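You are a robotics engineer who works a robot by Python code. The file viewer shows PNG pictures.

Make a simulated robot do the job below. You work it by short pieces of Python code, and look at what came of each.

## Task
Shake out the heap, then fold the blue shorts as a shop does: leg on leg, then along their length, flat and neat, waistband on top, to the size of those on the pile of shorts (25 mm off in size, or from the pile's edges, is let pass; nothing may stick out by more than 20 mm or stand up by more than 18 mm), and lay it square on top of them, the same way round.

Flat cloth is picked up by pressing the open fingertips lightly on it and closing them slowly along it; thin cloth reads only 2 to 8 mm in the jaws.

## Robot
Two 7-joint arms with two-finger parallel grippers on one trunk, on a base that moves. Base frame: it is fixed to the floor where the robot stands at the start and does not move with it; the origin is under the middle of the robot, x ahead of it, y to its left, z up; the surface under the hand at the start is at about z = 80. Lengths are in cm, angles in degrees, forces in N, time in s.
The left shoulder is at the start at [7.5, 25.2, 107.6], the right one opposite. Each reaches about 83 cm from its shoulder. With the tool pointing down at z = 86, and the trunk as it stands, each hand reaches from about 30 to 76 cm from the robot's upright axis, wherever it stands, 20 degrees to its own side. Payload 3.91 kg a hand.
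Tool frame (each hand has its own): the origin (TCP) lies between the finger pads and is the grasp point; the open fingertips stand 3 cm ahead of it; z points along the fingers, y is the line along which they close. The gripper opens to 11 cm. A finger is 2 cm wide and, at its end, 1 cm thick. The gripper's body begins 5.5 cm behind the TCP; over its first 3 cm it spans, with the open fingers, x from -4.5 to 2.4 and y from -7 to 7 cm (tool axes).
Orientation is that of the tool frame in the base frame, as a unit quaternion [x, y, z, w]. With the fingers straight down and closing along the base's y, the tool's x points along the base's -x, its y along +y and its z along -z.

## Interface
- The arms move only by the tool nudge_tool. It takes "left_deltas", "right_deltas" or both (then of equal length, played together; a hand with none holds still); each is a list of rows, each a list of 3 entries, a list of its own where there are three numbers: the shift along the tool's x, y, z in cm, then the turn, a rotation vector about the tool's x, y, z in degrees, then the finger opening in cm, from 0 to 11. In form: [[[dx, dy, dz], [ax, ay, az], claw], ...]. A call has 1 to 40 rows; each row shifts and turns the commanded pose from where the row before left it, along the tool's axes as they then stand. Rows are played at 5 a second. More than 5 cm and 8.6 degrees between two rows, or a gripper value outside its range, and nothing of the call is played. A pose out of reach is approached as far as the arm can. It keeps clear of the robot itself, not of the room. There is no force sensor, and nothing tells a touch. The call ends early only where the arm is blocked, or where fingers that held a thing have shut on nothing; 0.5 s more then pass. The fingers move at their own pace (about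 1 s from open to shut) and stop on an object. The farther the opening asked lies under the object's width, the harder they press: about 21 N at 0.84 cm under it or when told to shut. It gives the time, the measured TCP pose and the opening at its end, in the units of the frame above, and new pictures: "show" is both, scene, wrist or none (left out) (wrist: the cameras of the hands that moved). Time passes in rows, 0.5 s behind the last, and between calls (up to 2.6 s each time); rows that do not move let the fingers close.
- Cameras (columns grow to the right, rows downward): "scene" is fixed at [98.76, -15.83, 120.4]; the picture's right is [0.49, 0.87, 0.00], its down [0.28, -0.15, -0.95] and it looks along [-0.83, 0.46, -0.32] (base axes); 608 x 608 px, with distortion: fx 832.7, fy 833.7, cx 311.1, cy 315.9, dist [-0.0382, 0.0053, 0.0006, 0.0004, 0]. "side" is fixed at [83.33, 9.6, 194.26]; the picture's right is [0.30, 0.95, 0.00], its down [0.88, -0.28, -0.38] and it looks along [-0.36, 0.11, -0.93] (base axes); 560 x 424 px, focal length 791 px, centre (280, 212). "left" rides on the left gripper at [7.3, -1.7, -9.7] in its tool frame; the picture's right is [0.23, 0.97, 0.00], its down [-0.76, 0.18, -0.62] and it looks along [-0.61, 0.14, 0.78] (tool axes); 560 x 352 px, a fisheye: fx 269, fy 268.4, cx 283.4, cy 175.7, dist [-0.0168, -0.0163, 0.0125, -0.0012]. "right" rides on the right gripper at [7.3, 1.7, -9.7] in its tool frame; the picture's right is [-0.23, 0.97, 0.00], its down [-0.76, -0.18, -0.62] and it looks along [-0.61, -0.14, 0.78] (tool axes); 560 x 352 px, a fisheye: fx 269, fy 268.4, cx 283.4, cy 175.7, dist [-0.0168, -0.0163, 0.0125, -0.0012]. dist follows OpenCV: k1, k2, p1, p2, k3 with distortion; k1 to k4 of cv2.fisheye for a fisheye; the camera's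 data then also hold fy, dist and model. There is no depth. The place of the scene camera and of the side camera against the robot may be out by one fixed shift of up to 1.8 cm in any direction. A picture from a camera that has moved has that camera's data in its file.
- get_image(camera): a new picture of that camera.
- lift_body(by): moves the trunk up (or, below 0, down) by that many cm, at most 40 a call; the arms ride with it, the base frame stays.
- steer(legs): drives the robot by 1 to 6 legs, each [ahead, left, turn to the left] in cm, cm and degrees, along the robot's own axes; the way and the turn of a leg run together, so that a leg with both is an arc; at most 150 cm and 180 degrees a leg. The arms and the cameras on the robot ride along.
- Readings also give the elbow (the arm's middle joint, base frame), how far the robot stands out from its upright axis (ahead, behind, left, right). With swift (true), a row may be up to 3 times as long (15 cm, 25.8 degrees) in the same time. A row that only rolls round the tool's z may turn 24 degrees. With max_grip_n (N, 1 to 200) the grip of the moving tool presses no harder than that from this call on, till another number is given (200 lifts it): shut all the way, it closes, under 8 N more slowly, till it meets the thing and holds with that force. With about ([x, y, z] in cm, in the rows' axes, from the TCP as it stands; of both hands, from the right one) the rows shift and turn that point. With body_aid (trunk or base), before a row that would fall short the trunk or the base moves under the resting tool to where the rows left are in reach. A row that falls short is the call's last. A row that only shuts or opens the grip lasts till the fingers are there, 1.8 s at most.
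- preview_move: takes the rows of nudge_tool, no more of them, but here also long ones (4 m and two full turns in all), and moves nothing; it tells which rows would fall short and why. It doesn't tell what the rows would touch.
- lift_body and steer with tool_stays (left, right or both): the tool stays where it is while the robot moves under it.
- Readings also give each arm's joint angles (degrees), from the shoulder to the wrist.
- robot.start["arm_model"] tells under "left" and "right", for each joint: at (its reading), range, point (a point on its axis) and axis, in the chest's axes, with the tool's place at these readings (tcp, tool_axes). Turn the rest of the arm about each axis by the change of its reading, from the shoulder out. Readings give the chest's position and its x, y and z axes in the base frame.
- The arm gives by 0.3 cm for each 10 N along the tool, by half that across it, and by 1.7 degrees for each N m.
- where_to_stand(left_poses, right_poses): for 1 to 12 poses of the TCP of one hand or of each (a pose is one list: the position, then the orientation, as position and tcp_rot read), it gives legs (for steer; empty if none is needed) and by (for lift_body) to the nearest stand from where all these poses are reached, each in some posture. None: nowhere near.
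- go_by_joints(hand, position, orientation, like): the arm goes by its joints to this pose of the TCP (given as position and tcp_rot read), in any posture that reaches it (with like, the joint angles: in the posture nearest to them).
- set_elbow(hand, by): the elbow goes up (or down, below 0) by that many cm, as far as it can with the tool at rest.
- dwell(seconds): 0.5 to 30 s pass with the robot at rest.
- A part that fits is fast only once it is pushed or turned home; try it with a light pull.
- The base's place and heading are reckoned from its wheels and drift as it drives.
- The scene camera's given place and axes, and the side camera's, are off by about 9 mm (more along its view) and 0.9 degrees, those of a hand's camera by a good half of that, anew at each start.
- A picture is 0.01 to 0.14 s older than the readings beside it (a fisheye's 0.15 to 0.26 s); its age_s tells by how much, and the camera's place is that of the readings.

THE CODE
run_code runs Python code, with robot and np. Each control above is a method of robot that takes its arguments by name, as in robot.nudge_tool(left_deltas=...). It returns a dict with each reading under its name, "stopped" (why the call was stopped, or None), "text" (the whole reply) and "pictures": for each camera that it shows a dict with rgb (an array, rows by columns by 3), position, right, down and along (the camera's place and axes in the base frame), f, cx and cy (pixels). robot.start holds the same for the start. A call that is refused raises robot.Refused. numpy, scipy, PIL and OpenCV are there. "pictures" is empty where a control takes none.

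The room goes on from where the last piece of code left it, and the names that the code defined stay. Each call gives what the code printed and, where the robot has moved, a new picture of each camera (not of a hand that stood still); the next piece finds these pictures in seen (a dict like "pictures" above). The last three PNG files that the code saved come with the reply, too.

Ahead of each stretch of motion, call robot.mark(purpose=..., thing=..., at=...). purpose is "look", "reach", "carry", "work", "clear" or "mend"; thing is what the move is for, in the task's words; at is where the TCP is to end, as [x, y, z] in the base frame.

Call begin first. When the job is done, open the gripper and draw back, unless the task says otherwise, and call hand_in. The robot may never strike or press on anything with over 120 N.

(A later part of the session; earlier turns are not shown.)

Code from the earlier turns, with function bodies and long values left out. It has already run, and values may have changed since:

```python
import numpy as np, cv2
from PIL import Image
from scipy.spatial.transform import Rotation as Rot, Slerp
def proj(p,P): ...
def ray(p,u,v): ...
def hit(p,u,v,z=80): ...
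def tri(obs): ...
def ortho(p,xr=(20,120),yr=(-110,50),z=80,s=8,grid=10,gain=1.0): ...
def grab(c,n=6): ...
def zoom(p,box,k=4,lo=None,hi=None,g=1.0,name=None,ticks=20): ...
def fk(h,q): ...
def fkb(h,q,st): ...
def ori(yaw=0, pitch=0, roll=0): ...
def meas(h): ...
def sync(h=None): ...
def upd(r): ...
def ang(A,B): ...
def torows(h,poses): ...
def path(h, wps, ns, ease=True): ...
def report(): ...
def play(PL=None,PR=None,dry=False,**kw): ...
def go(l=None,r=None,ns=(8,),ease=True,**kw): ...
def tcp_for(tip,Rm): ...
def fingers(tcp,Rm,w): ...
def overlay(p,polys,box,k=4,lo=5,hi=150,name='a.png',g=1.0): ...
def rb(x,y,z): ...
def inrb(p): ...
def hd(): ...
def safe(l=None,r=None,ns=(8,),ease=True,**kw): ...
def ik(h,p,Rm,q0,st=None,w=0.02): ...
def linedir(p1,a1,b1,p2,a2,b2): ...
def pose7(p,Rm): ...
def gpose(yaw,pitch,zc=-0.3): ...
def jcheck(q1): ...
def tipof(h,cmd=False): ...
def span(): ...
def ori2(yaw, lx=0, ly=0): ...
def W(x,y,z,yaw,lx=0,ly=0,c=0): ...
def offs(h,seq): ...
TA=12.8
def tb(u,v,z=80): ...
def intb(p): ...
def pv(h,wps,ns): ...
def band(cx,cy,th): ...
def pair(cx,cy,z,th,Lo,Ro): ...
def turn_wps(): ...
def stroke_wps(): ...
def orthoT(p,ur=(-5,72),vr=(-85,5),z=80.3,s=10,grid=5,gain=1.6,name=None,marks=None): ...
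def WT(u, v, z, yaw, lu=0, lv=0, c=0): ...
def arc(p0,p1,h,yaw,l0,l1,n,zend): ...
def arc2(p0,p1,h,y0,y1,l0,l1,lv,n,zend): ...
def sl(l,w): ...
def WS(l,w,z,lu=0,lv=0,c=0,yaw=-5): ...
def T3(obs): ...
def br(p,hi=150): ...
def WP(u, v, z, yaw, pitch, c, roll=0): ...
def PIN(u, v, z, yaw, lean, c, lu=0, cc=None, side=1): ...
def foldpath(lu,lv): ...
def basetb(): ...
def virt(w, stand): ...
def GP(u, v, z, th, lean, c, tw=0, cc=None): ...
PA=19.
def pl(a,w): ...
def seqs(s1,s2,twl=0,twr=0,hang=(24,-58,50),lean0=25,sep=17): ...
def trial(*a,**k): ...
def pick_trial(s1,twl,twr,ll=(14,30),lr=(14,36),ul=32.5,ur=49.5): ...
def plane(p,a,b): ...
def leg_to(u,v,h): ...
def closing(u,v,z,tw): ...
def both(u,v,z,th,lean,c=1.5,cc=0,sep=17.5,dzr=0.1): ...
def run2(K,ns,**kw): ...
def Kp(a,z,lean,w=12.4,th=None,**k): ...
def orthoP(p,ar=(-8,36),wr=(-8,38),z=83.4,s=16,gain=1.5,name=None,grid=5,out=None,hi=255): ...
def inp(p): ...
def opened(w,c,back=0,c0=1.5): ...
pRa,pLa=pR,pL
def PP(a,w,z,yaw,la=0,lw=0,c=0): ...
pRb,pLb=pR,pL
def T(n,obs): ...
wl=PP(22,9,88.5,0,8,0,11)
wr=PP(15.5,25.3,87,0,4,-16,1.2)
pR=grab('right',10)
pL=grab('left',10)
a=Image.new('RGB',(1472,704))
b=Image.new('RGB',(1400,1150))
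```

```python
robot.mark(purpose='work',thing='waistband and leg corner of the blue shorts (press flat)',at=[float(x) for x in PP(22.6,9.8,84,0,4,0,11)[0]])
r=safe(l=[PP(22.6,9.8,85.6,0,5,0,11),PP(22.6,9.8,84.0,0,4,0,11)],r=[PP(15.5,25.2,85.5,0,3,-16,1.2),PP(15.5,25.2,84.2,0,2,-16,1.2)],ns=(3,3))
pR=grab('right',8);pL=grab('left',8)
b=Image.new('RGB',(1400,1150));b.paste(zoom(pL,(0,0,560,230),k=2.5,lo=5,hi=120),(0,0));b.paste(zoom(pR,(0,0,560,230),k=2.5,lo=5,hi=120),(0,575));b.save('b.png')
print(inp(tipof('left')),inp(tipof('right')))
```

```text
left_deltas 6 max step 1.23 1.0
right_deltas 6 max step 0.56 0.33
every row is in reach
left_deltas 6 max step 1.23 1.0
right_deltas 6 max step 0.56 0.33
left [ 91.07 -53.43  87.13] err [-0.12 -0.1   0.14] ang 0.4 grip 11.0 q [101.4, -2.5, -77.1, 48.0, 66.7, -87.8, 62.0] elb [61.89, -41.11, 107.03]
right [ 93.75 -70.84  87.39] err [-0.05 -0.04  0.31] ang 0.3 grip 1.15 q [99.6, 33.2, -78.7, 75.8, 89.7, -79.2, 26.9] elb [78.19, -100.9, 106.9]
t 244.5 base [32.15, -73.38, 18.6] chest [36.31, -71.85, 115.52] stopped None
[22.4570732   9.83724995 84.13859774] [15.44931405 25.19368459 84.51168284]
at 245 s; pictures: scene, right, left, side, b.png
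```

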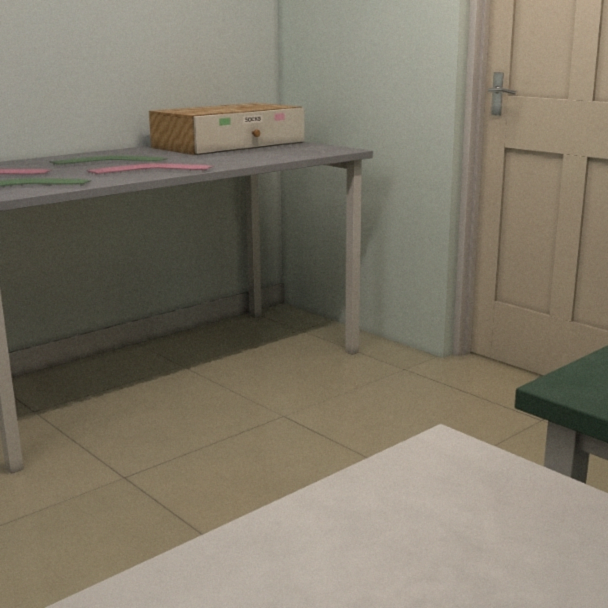

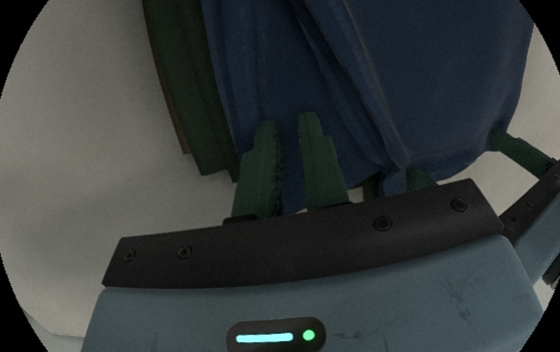

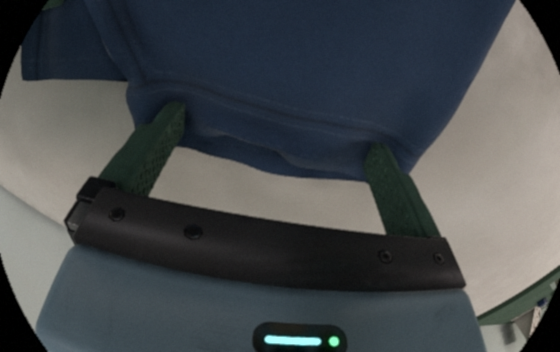

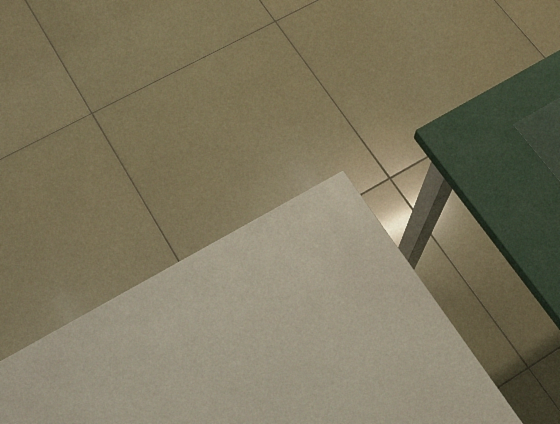

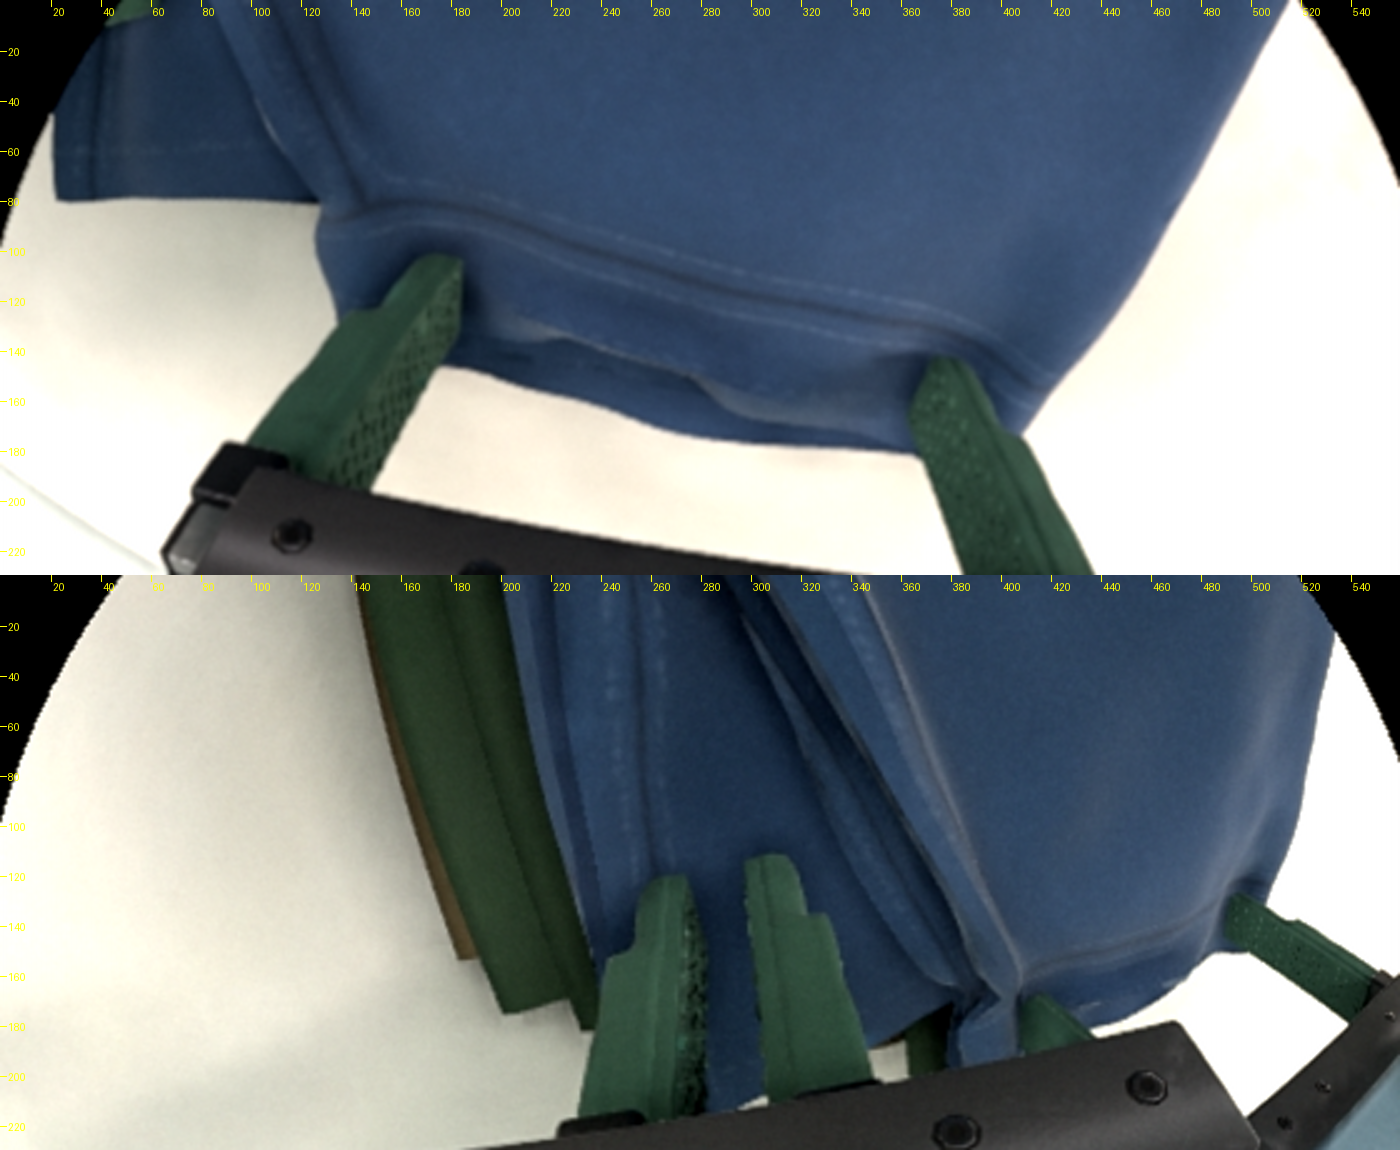

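```python
r=safe(l=[PP(22.6,9.8,83.85,0,4,0,11),PP(22.6,9.8,83.85,0,4,0,11)],r=[PP(15.2,25.7,84.3,0,2,-16,1.2),PP(14.1,27.4,84.3,0,2,-16,1.2)],ns=(2,5))
pR=grab('right',8);pL=grab('left',8)
b=Image.new('RGB',(1400,1150));b.paste(zoom(pL,(0,0,560,230),k=2.5,lo=5,hi=120),(0,0));b.paste(zoom(pR,(0,0,560,230),k=2.5,lo=5,hi=120),(0,575));b.save('b.png')
a=Image.new('RGB',(1472,704))
for i,p in enumerate([pL,pR]):
    a.paste(orthoP(p,hi=160,gain=1.3,z=84),(i*736,0));print(inp(p['position']).round(1))
a.save('a.png')
print(inp(tipof('left')),inp(tipof('right')))
```

```text
left_deltas 7 max step 0.08 0.0
right_deltas 7 max step 0.49 0.0
every row is in reach
left_deltas 7 max step 0.08 0.0
right_deltas 7 max step 0.49 0.0
left [ 91.12 -53.42  87.03] err [-0.07 -0.09  0.19] ang 0.2 grip 11.0 q [101.5, -2.9, -77.1, 47.2, 66.7, -88.0, 61.6] elb [61.89, -41.39, 107.0]
right [ 93.71 -73.45  87.23] err [-0.06 -0.04  0.05] ang 0.4 grip 1.15 q [98.7, 37.2, -78.0, 78.8, 90.0, -79.4, 25.8] elb [77.7, -103.2, 106.91]
t 246.3 base [32.15, -73.38, 18.6] chest [36.34, -71.85, 115.51] stopped None
[14.3 11.5 96.2]
[ 6.3 29.3 96.7]
[22.4850435   9.83680219 84.03713161] [14.04155863 27.38535367 84.35334589]
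at 246 s; pictures: scene, right, side, b.png, a.png
```

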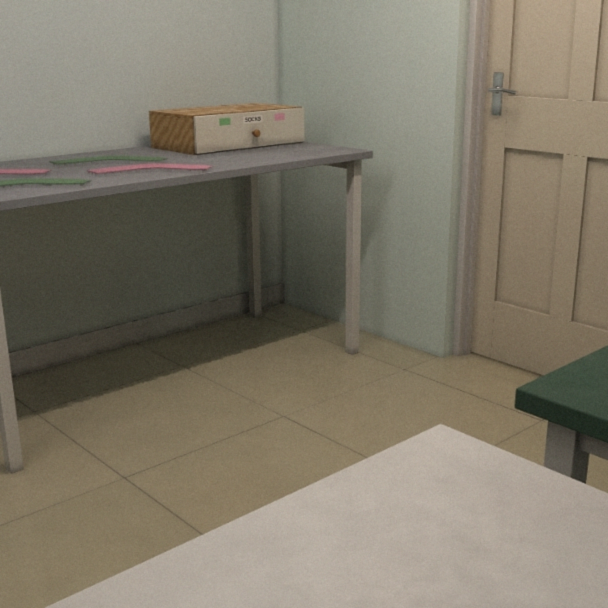

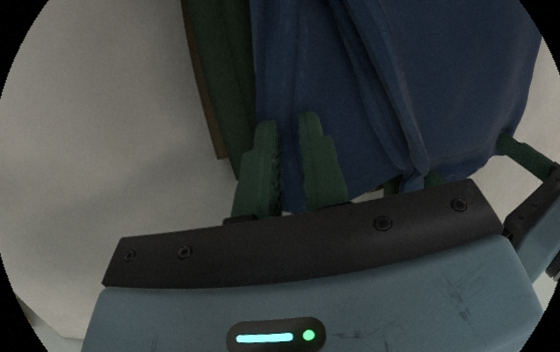

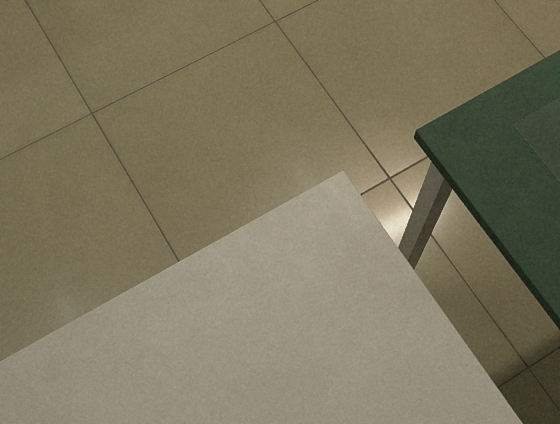

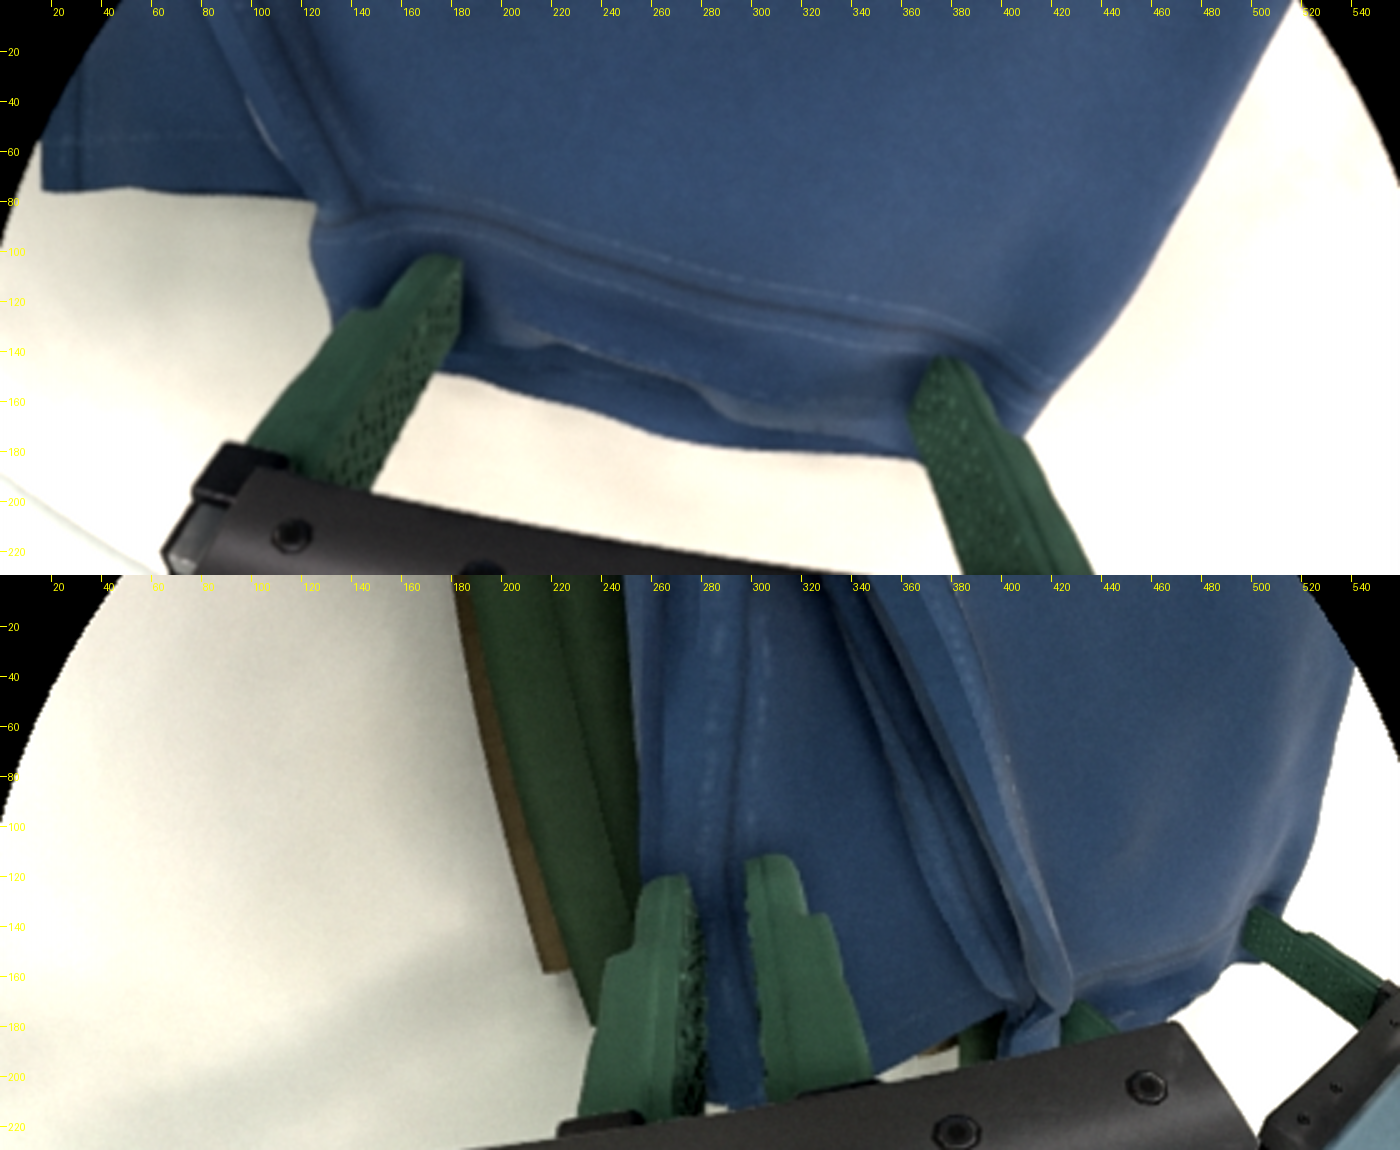

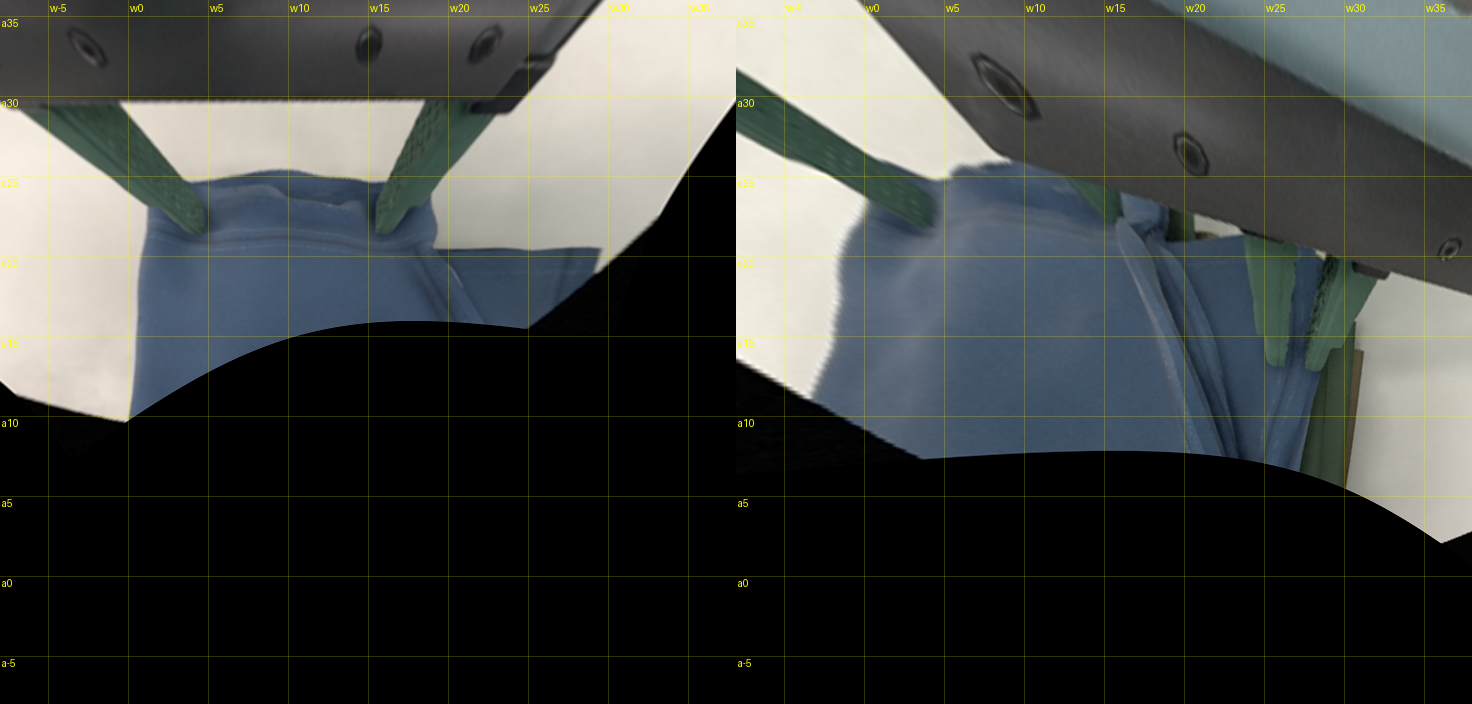

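```python
r=safe(r=[PP(15.5,27.5,87.5,0,3,-10,6.5)],ns=(4,))
pR=grab('right',8);pL=grab('left',8);pRd,pLd=pR,pL
b=Image.new('RGB',(1400,1150));b.paste(zoom(pL,(0,0,560,230),k=2.5,lo=5,hi=120),(0,0));b.paste(zoom(pR,(0,0,560,230),k=2.5,lo=5,hi=120),(0,575));b.save('b.png')
a=Image.new('RGB',(1500,750))
for i,p in enumerate([pRb,pR]):
    a.paste(orthoP(p,ar=(5,30),wr=(12,37),s=30,hi=140,gain=1.2,z=83.7,grid=1),(i*750,0));print(inp(p['position']).round(1))
a.save('a.png')
```

```text
right_deltas 4 max step 1.11 1.52
every row is in reach
right_deltas 4 max step 1.11 1.52
left [ 91.12 -53.42  87.03] err [-0.07 -0.09  0.19] ang 0.1 grip 11.0 q [101.4, -2.9, -77.2, 47.0, 66.7, -87.9, 61.5] elb [61.9, -41.39, 107.09]
right [ 94.74 -72.61  90.53] err [-0.07 -0.08  0.08] ang 0.2 grip 6.48 q [104.2, 34.7, -80.6, 78.4, 87.5, -83.1, 29.6] elb [78.5, -101.61, 109.3]
t 247.4 base [32.15, -73.38, 18.6] chest [36.32, -71.85, 115.59] stopped None
[  7.4  27.2 106. ]
[  7.5  28.  100. ]
at 247 s; pictures: scene, right, side, b.png, a.png
```

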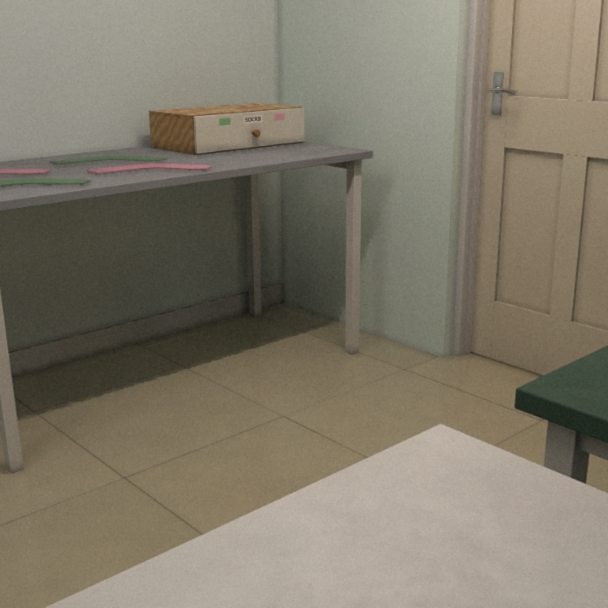

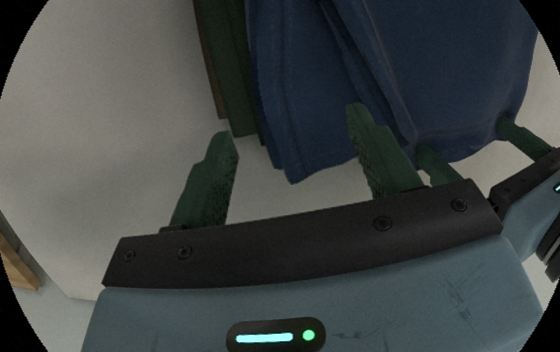

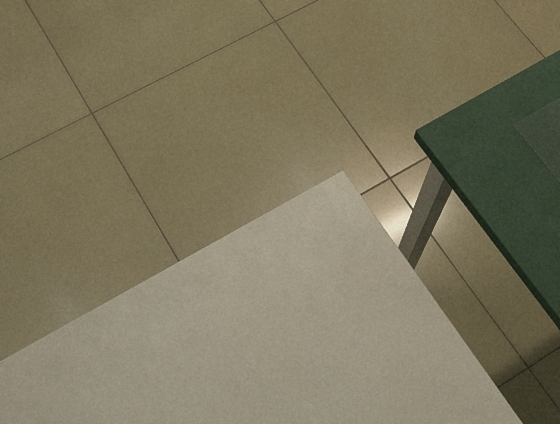

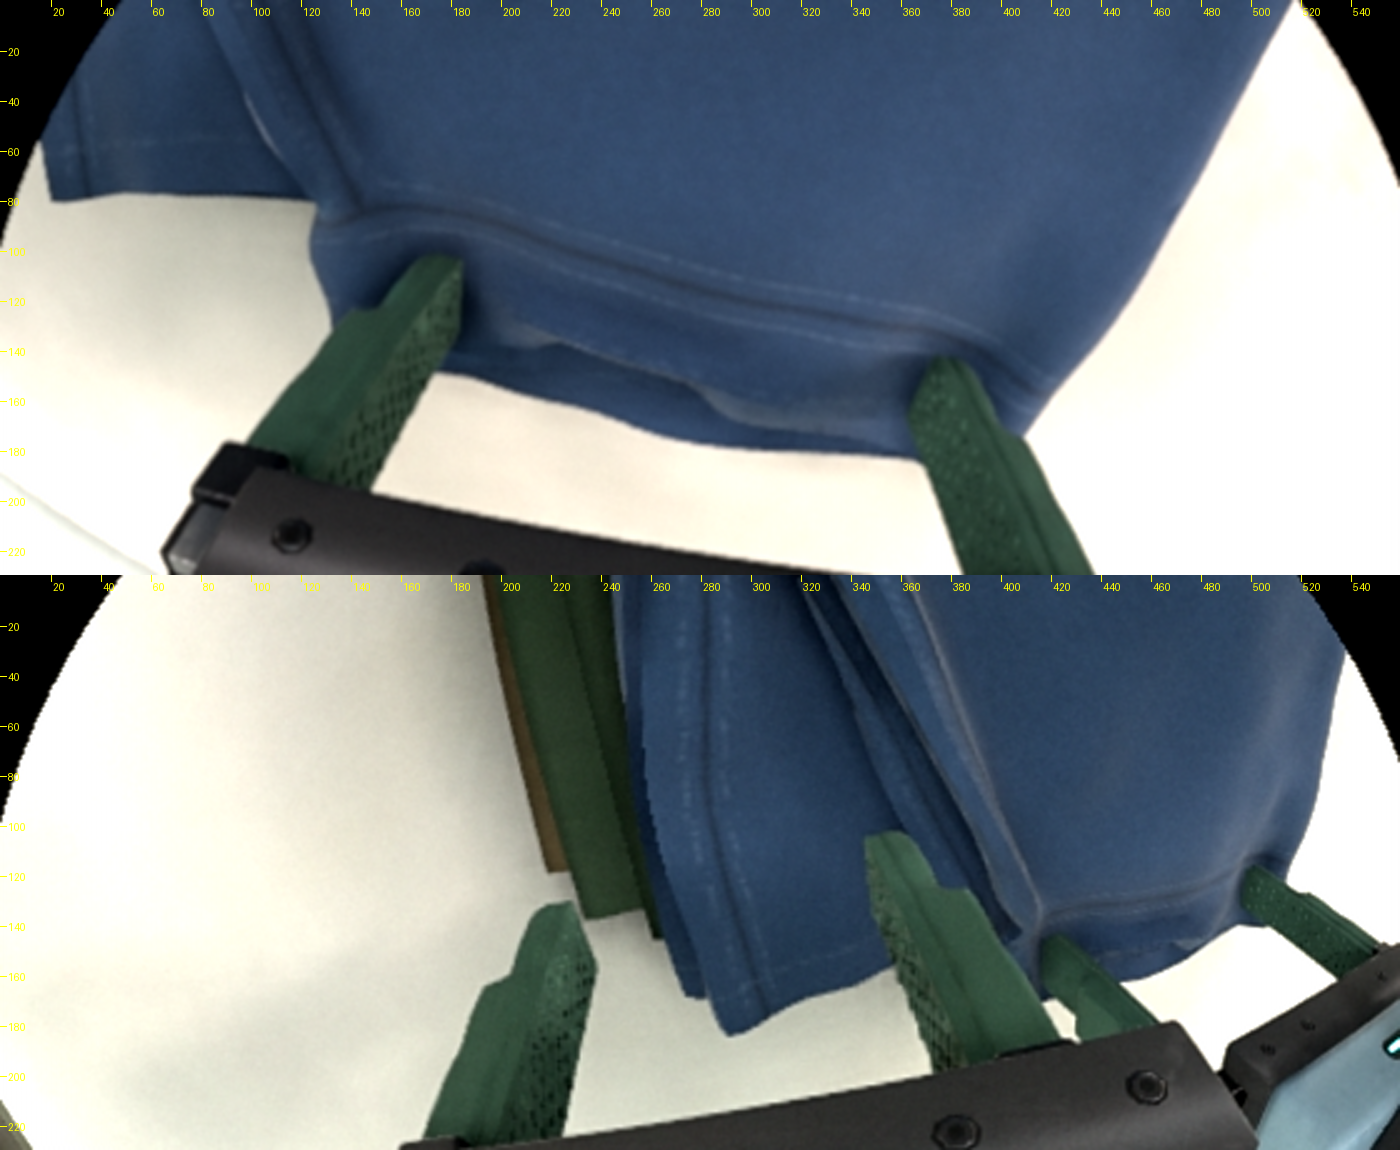

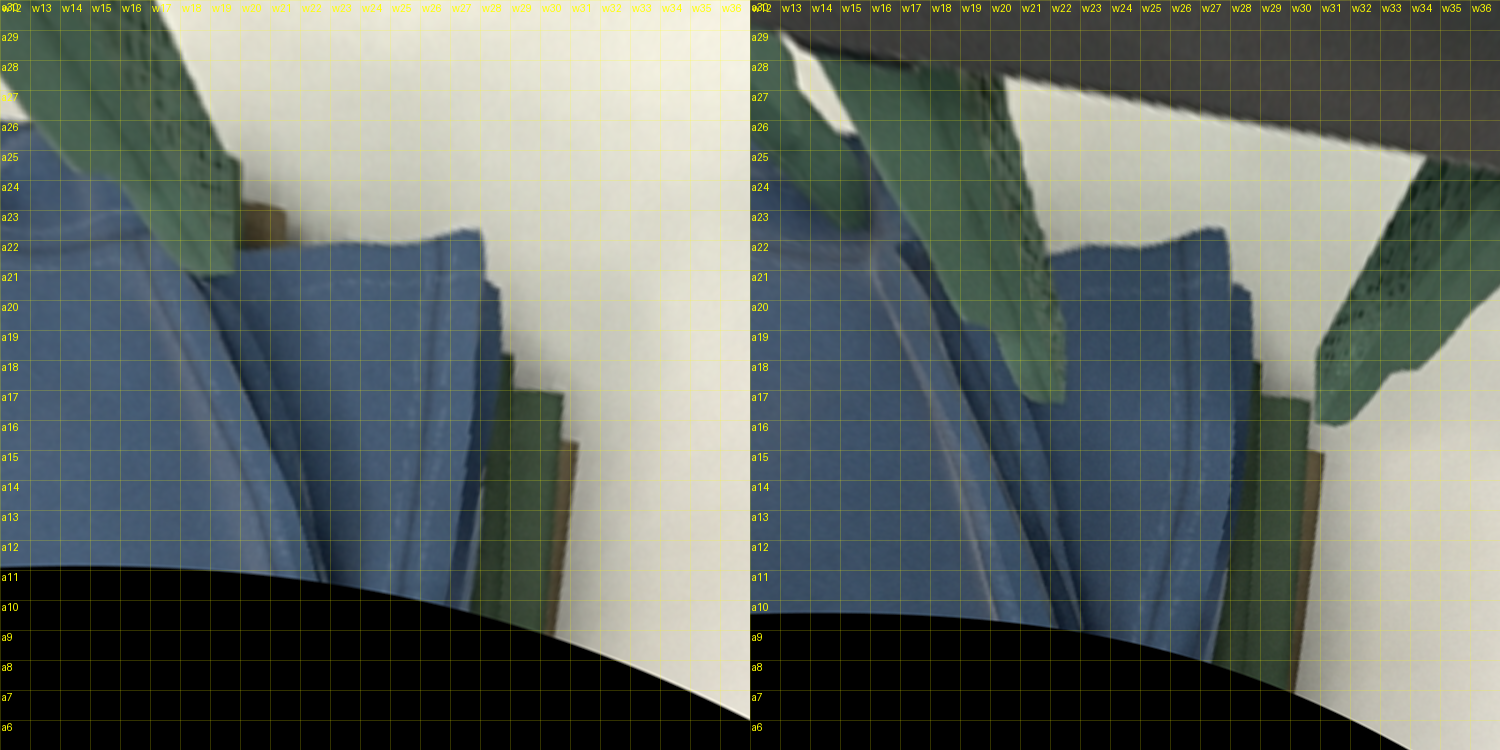

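```python
def GR(a,w,z,lean,c,cc=None,dth=0,tw=2): return GP(*pl(a,w),z,PA+90+dth,lean,c,tw,cc)
robot.mark(purpose='mend',thing='outer leg edge of the blue shorts (too narrow by about 1 cm)',at=[float(x) for x in GR(16.3,27,84.6,20,1)[0]])
P=path('right',[GR(17.8,25,85.3,7.5,4.8),GR(17.8,25,84.05,7.5,4.8)],(3,2))
for c in (4.0,3.2,2.5,1.9,1.4):
    P.append(GR(17.8,25,84.05,np.degrees(np.arcsin(0.75/(c+1))),c))
P+=[GR(17.8,25,84.1,21,1.0,0),GR(17.8,25,84.1,21,1.0,0)]
p=play(None,P,dry=True)
if 'every row is in reach' in p['text']:
    r=play(None,P)
    pR=grab('right',8);pL=grab('left',8)
    b=Image.new('RGB',(1400,1150));b.paste(zoom(pL,(0,0,560,230),k=2.5,lo=5,hi=120),(0,0));b.paste(zoom(pR,(0,0,560,230),k=2.5,lo=5,hi=120),(0,575));b.save('b.png')
```

```text
right_deltas 12 max step 1.42 3.22
every row is in reach
right_deltas 12 max step 1.42 3.22
left [ 91.11 -53.4   87.03] err [-0.08 -0.07  0.19] ang 0.2 grip 11.0 q [101.4, -2.9, -77.2, 47.0, 66.7, -88.0, 61.5] elb [61.9, -41.39, 107.09]
right [ 95.95 -70.01  86.83] err [-0.08  0.02  0.11] ang 0.4 grip 0.65 q [98.0, 29.8, -75.6, 65.7, 93.1, -79.0, 19.4] elb [78.2, -99.0, 106.2]
t 250.1 base [32.15, -73.38, 18.6] chest [36.31, -71.84, 115.58] stopped None
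at 250 s; pictures: scene, right, side, b.png
```

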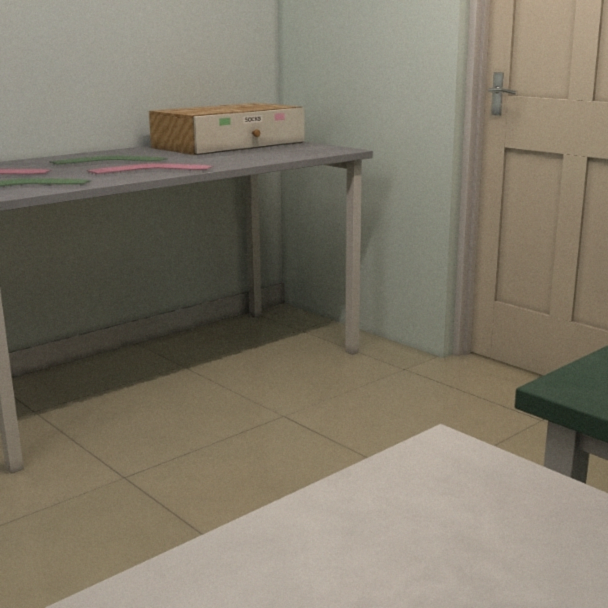

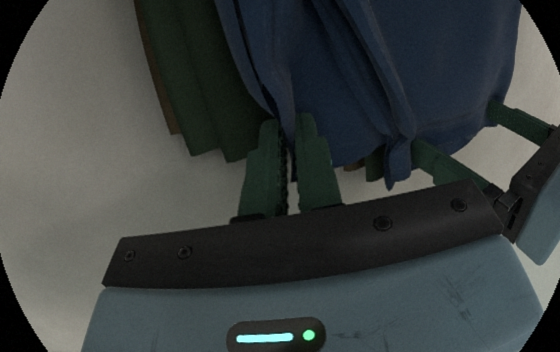

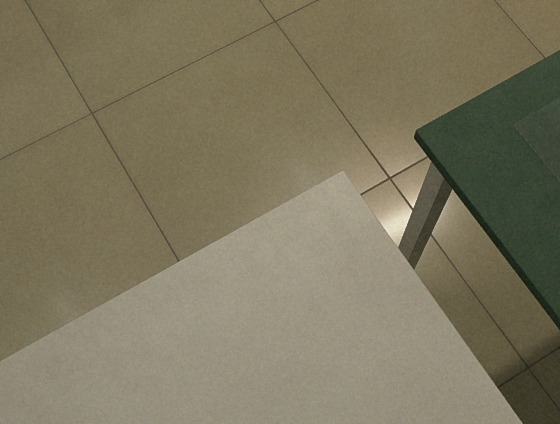

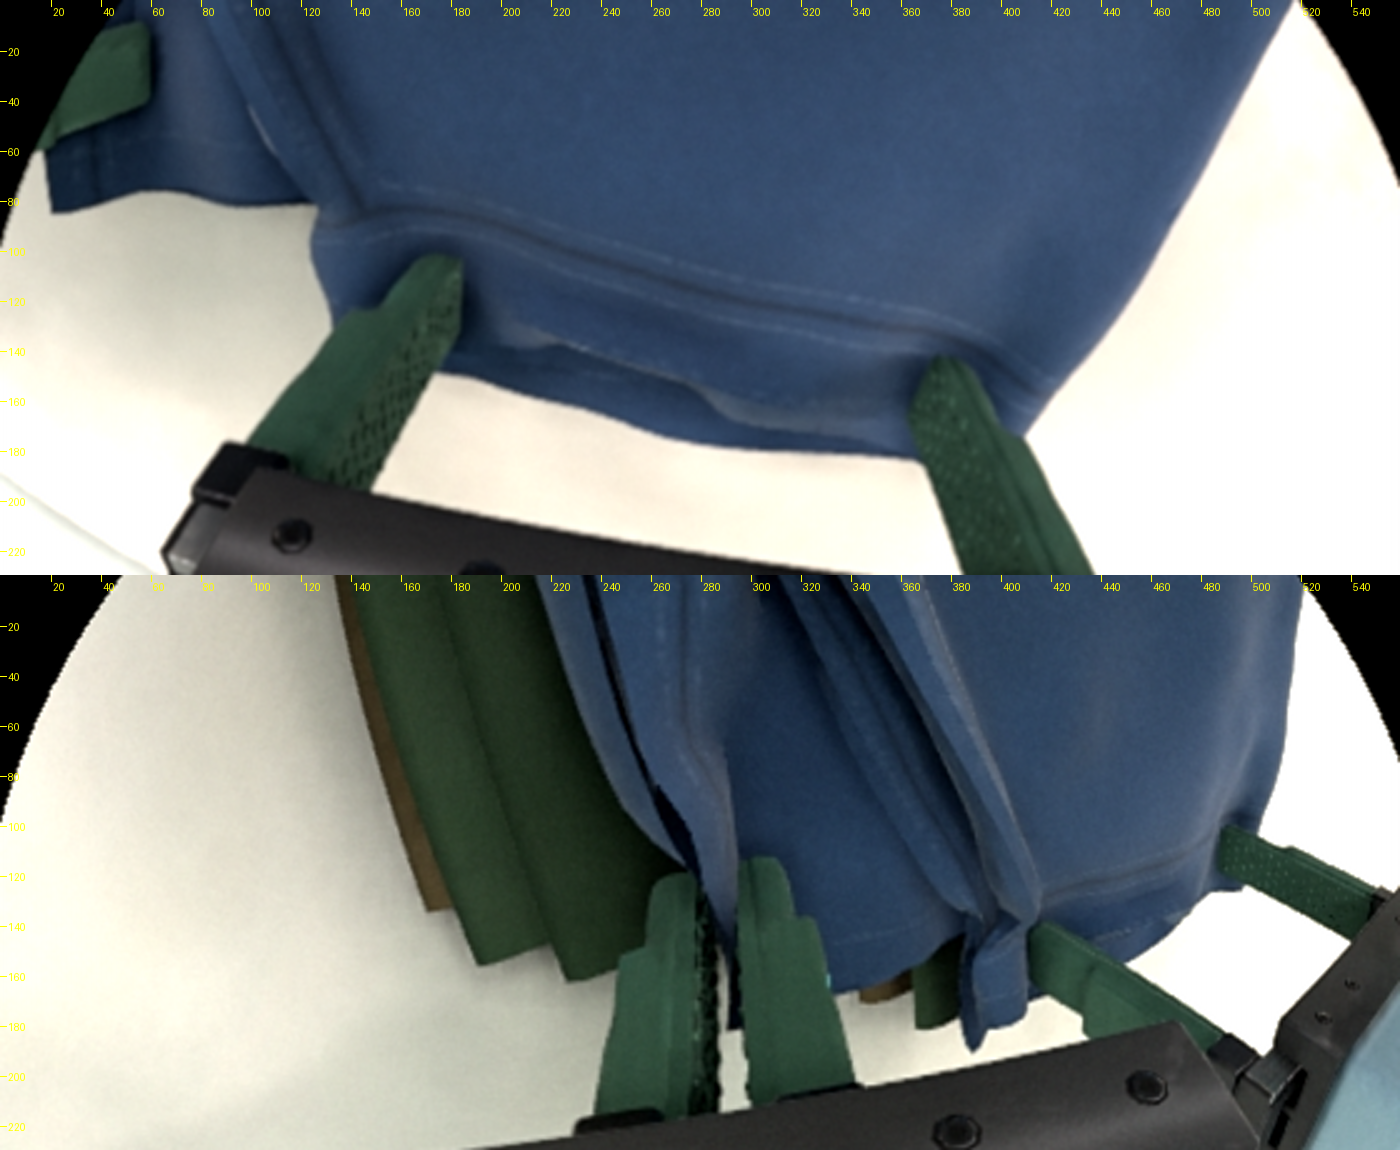

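```python
r=safe(r=[GR(17.5,25.5,85,24,0.8,0,dth=-1),GR(16.3,27.3,84.8,30,0.8,0,dth=-5)],ns=(2,4))
pR=grab('right',8);pL=grab('left',8)
b=Image.new('RGB',(1400,1150));b.paste(zoom(pL,(0,0,560,230),k=2.5,lo=5,hi=120),(0,0));b.paste(zoom(pR,(0,0,560,230),k=2.5,lo=5,hi=120),(0,575));b.save('b.png')
orthoP(pR,ar=(3,28),wr=(12,37),s=30,hi=140,gain=1.2,z=83.7,grid=1,name='a.png');print(inp(pR['position']).round(1))
```

```text
right_deltas 6 max step 0.77 1.8
every row is in reach
right_deltas 6 max step 0.77 1.8
left [ 91.12 -53.44  86.99] err [-0.07 -0.11  0.15] ang 0.1 grip 11.0 q [101.5, -3.0, -77.2, 47.1, 66.7, -88.1, 61.6] elb [61.91, -41.4, 107.01]
right [ 95.86 -73.07  87.24] err [-0.12  0.03  0.04] ang 0.4 grip 0.65 q [94.9, 36.7, -72.2, 69.1, 100.8, -75.9, 18.5] elb [77.3, -103.09, 105.31]
t 251.7 base [32.15, -73.38, 18.6] chest [36.33, -71.83, 115.5] stopped None
[ 8.1 31.7 96.2]
at 252 s; pictures: scene, right, side, b.png, a.png
```

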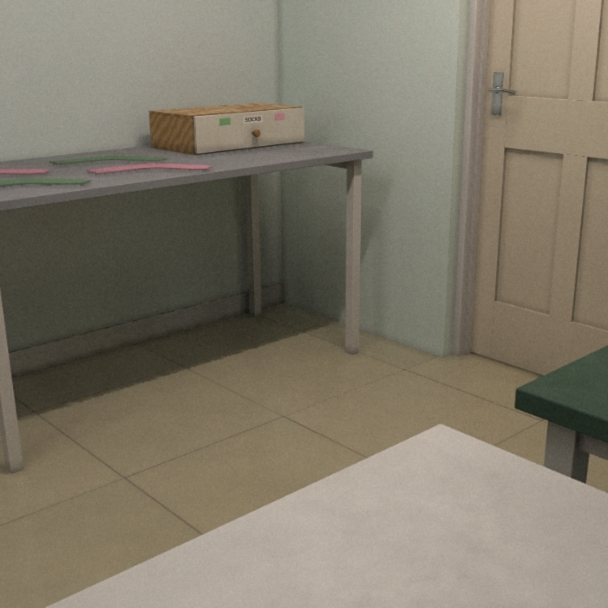

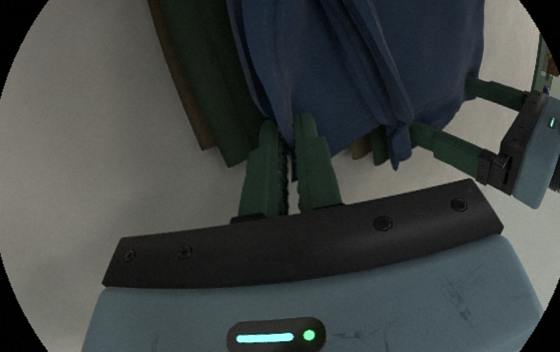

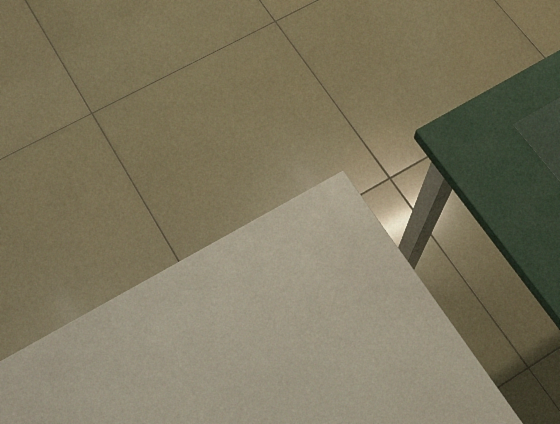

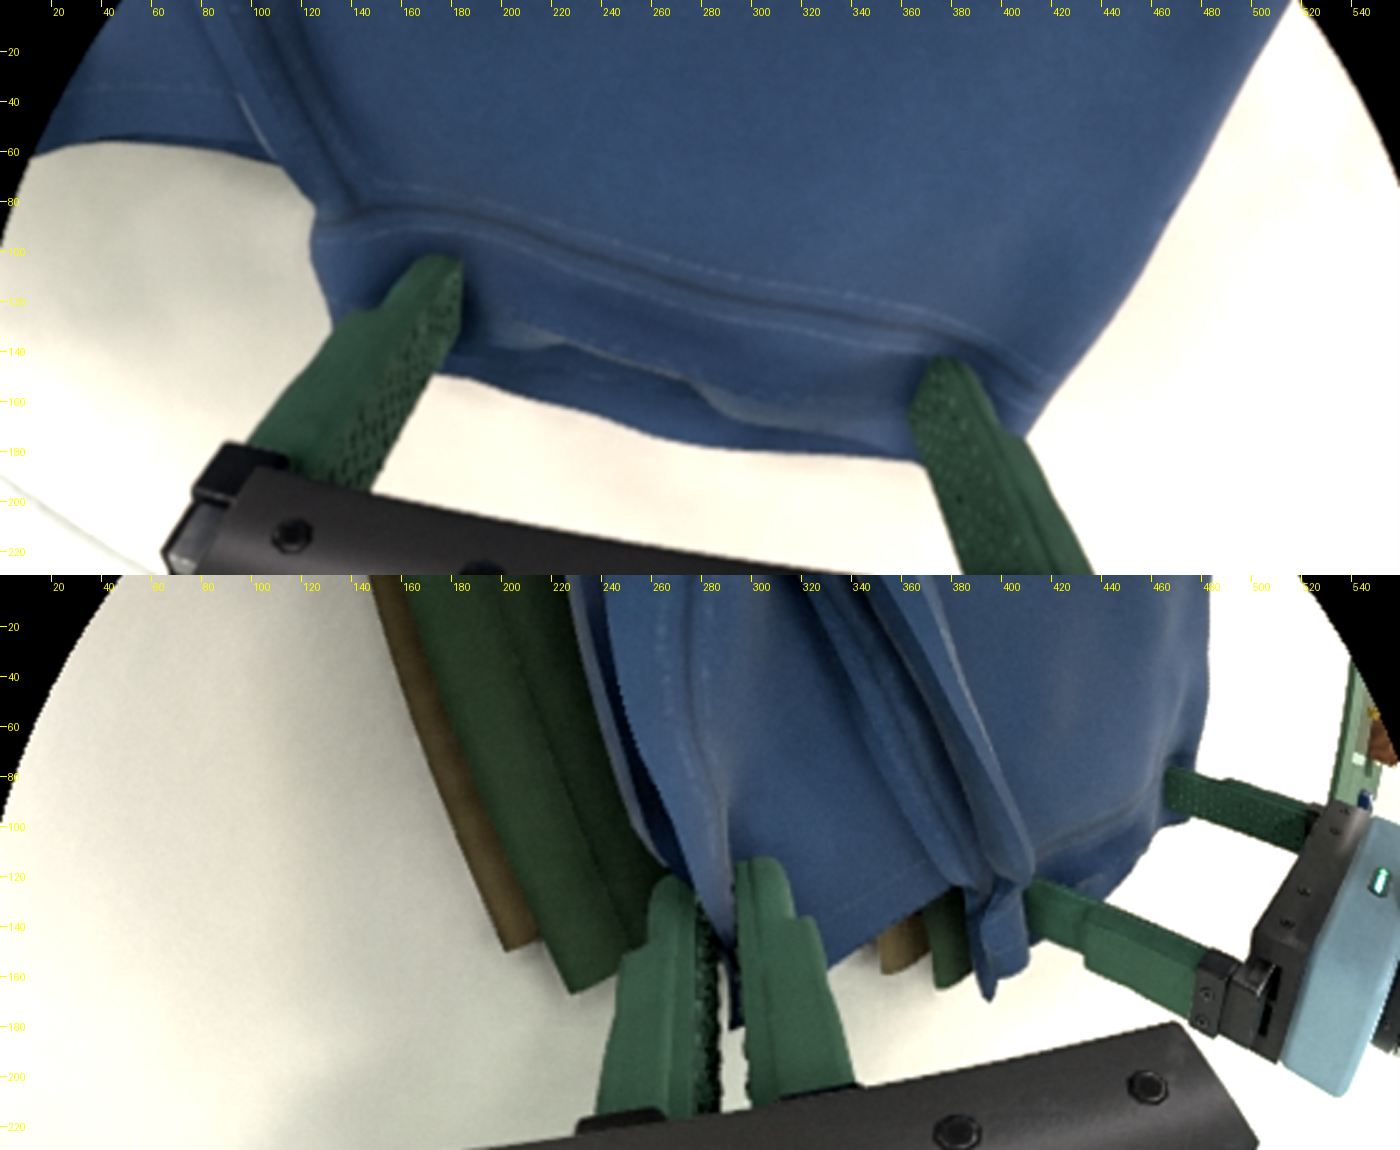

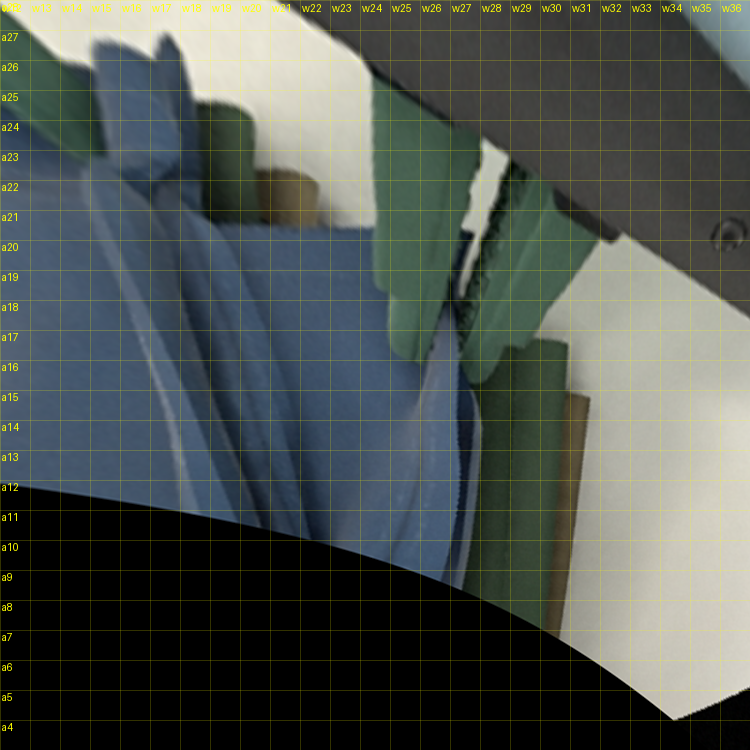

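```python
robot.mark(purpose='clear',thing='outer leg edge of the blue shorts',at=[float(x) for x in PP(12,29,92,0,3,-6,9)[0]])
r=safe(r=[GR(16.3,27.3,85,16,2.6,dth=-5),GR(16.2,27.3,85.3,9,4.6,dth=-5),GR(15,26.5,89,8,6.5,dth=-3),PP(11,29,93,0,2,-6,9)],ns=(2,2,3,3))
pR=grab('right',8);pL=grab('left',8);pRe=pR
b=Image.new('RGB',(1400,1150));b.paste(zoom(pL,(0,0,560,230),k=2.5,lo=5,hi=120),(0,0));b.paste(zoom(pR,(0,0,560,230),k=2.5,lo=5,hi=120),(0,575));b.save('b.png')
orthoP(pR,ar=(-2,28),wr=(-3,37),s=28,hi=140,gain=1.2,z=83.7,grid=2,name='a.png');print(inp(pR['position']).round(1))
```

```text
right_deltas 10 max step 2.42 7.0
every row is in reach
right_deltas 10 max step 2.42 7.0
left [ 91.11 -53.43  86.98] err [-0.08 -0.1   0.14] ang 0.1 grip 11.0 q [101.5, -2.9, -77.2, 47.2, 66.7, -88.1, 61.6] elb [62.01, -41.4, 106.99]
right [ 91.66 -76.05  96.01] err [-0.05 -0.08  0.03] ang 0.1 grip 8.96 q [109.1, 41.5, -79.6, 91.4, 88.7, -90.8, 36.3] elb [77.91, -105.3, 111.9]
t 254.2 base [32.15, -73.38, 18.6] chest [36.34, -71.85, 115.46] stopped None
[  3.2  28.7 105.6]
at 254 s; pictures: scene, right, side, b.png, a.png
```

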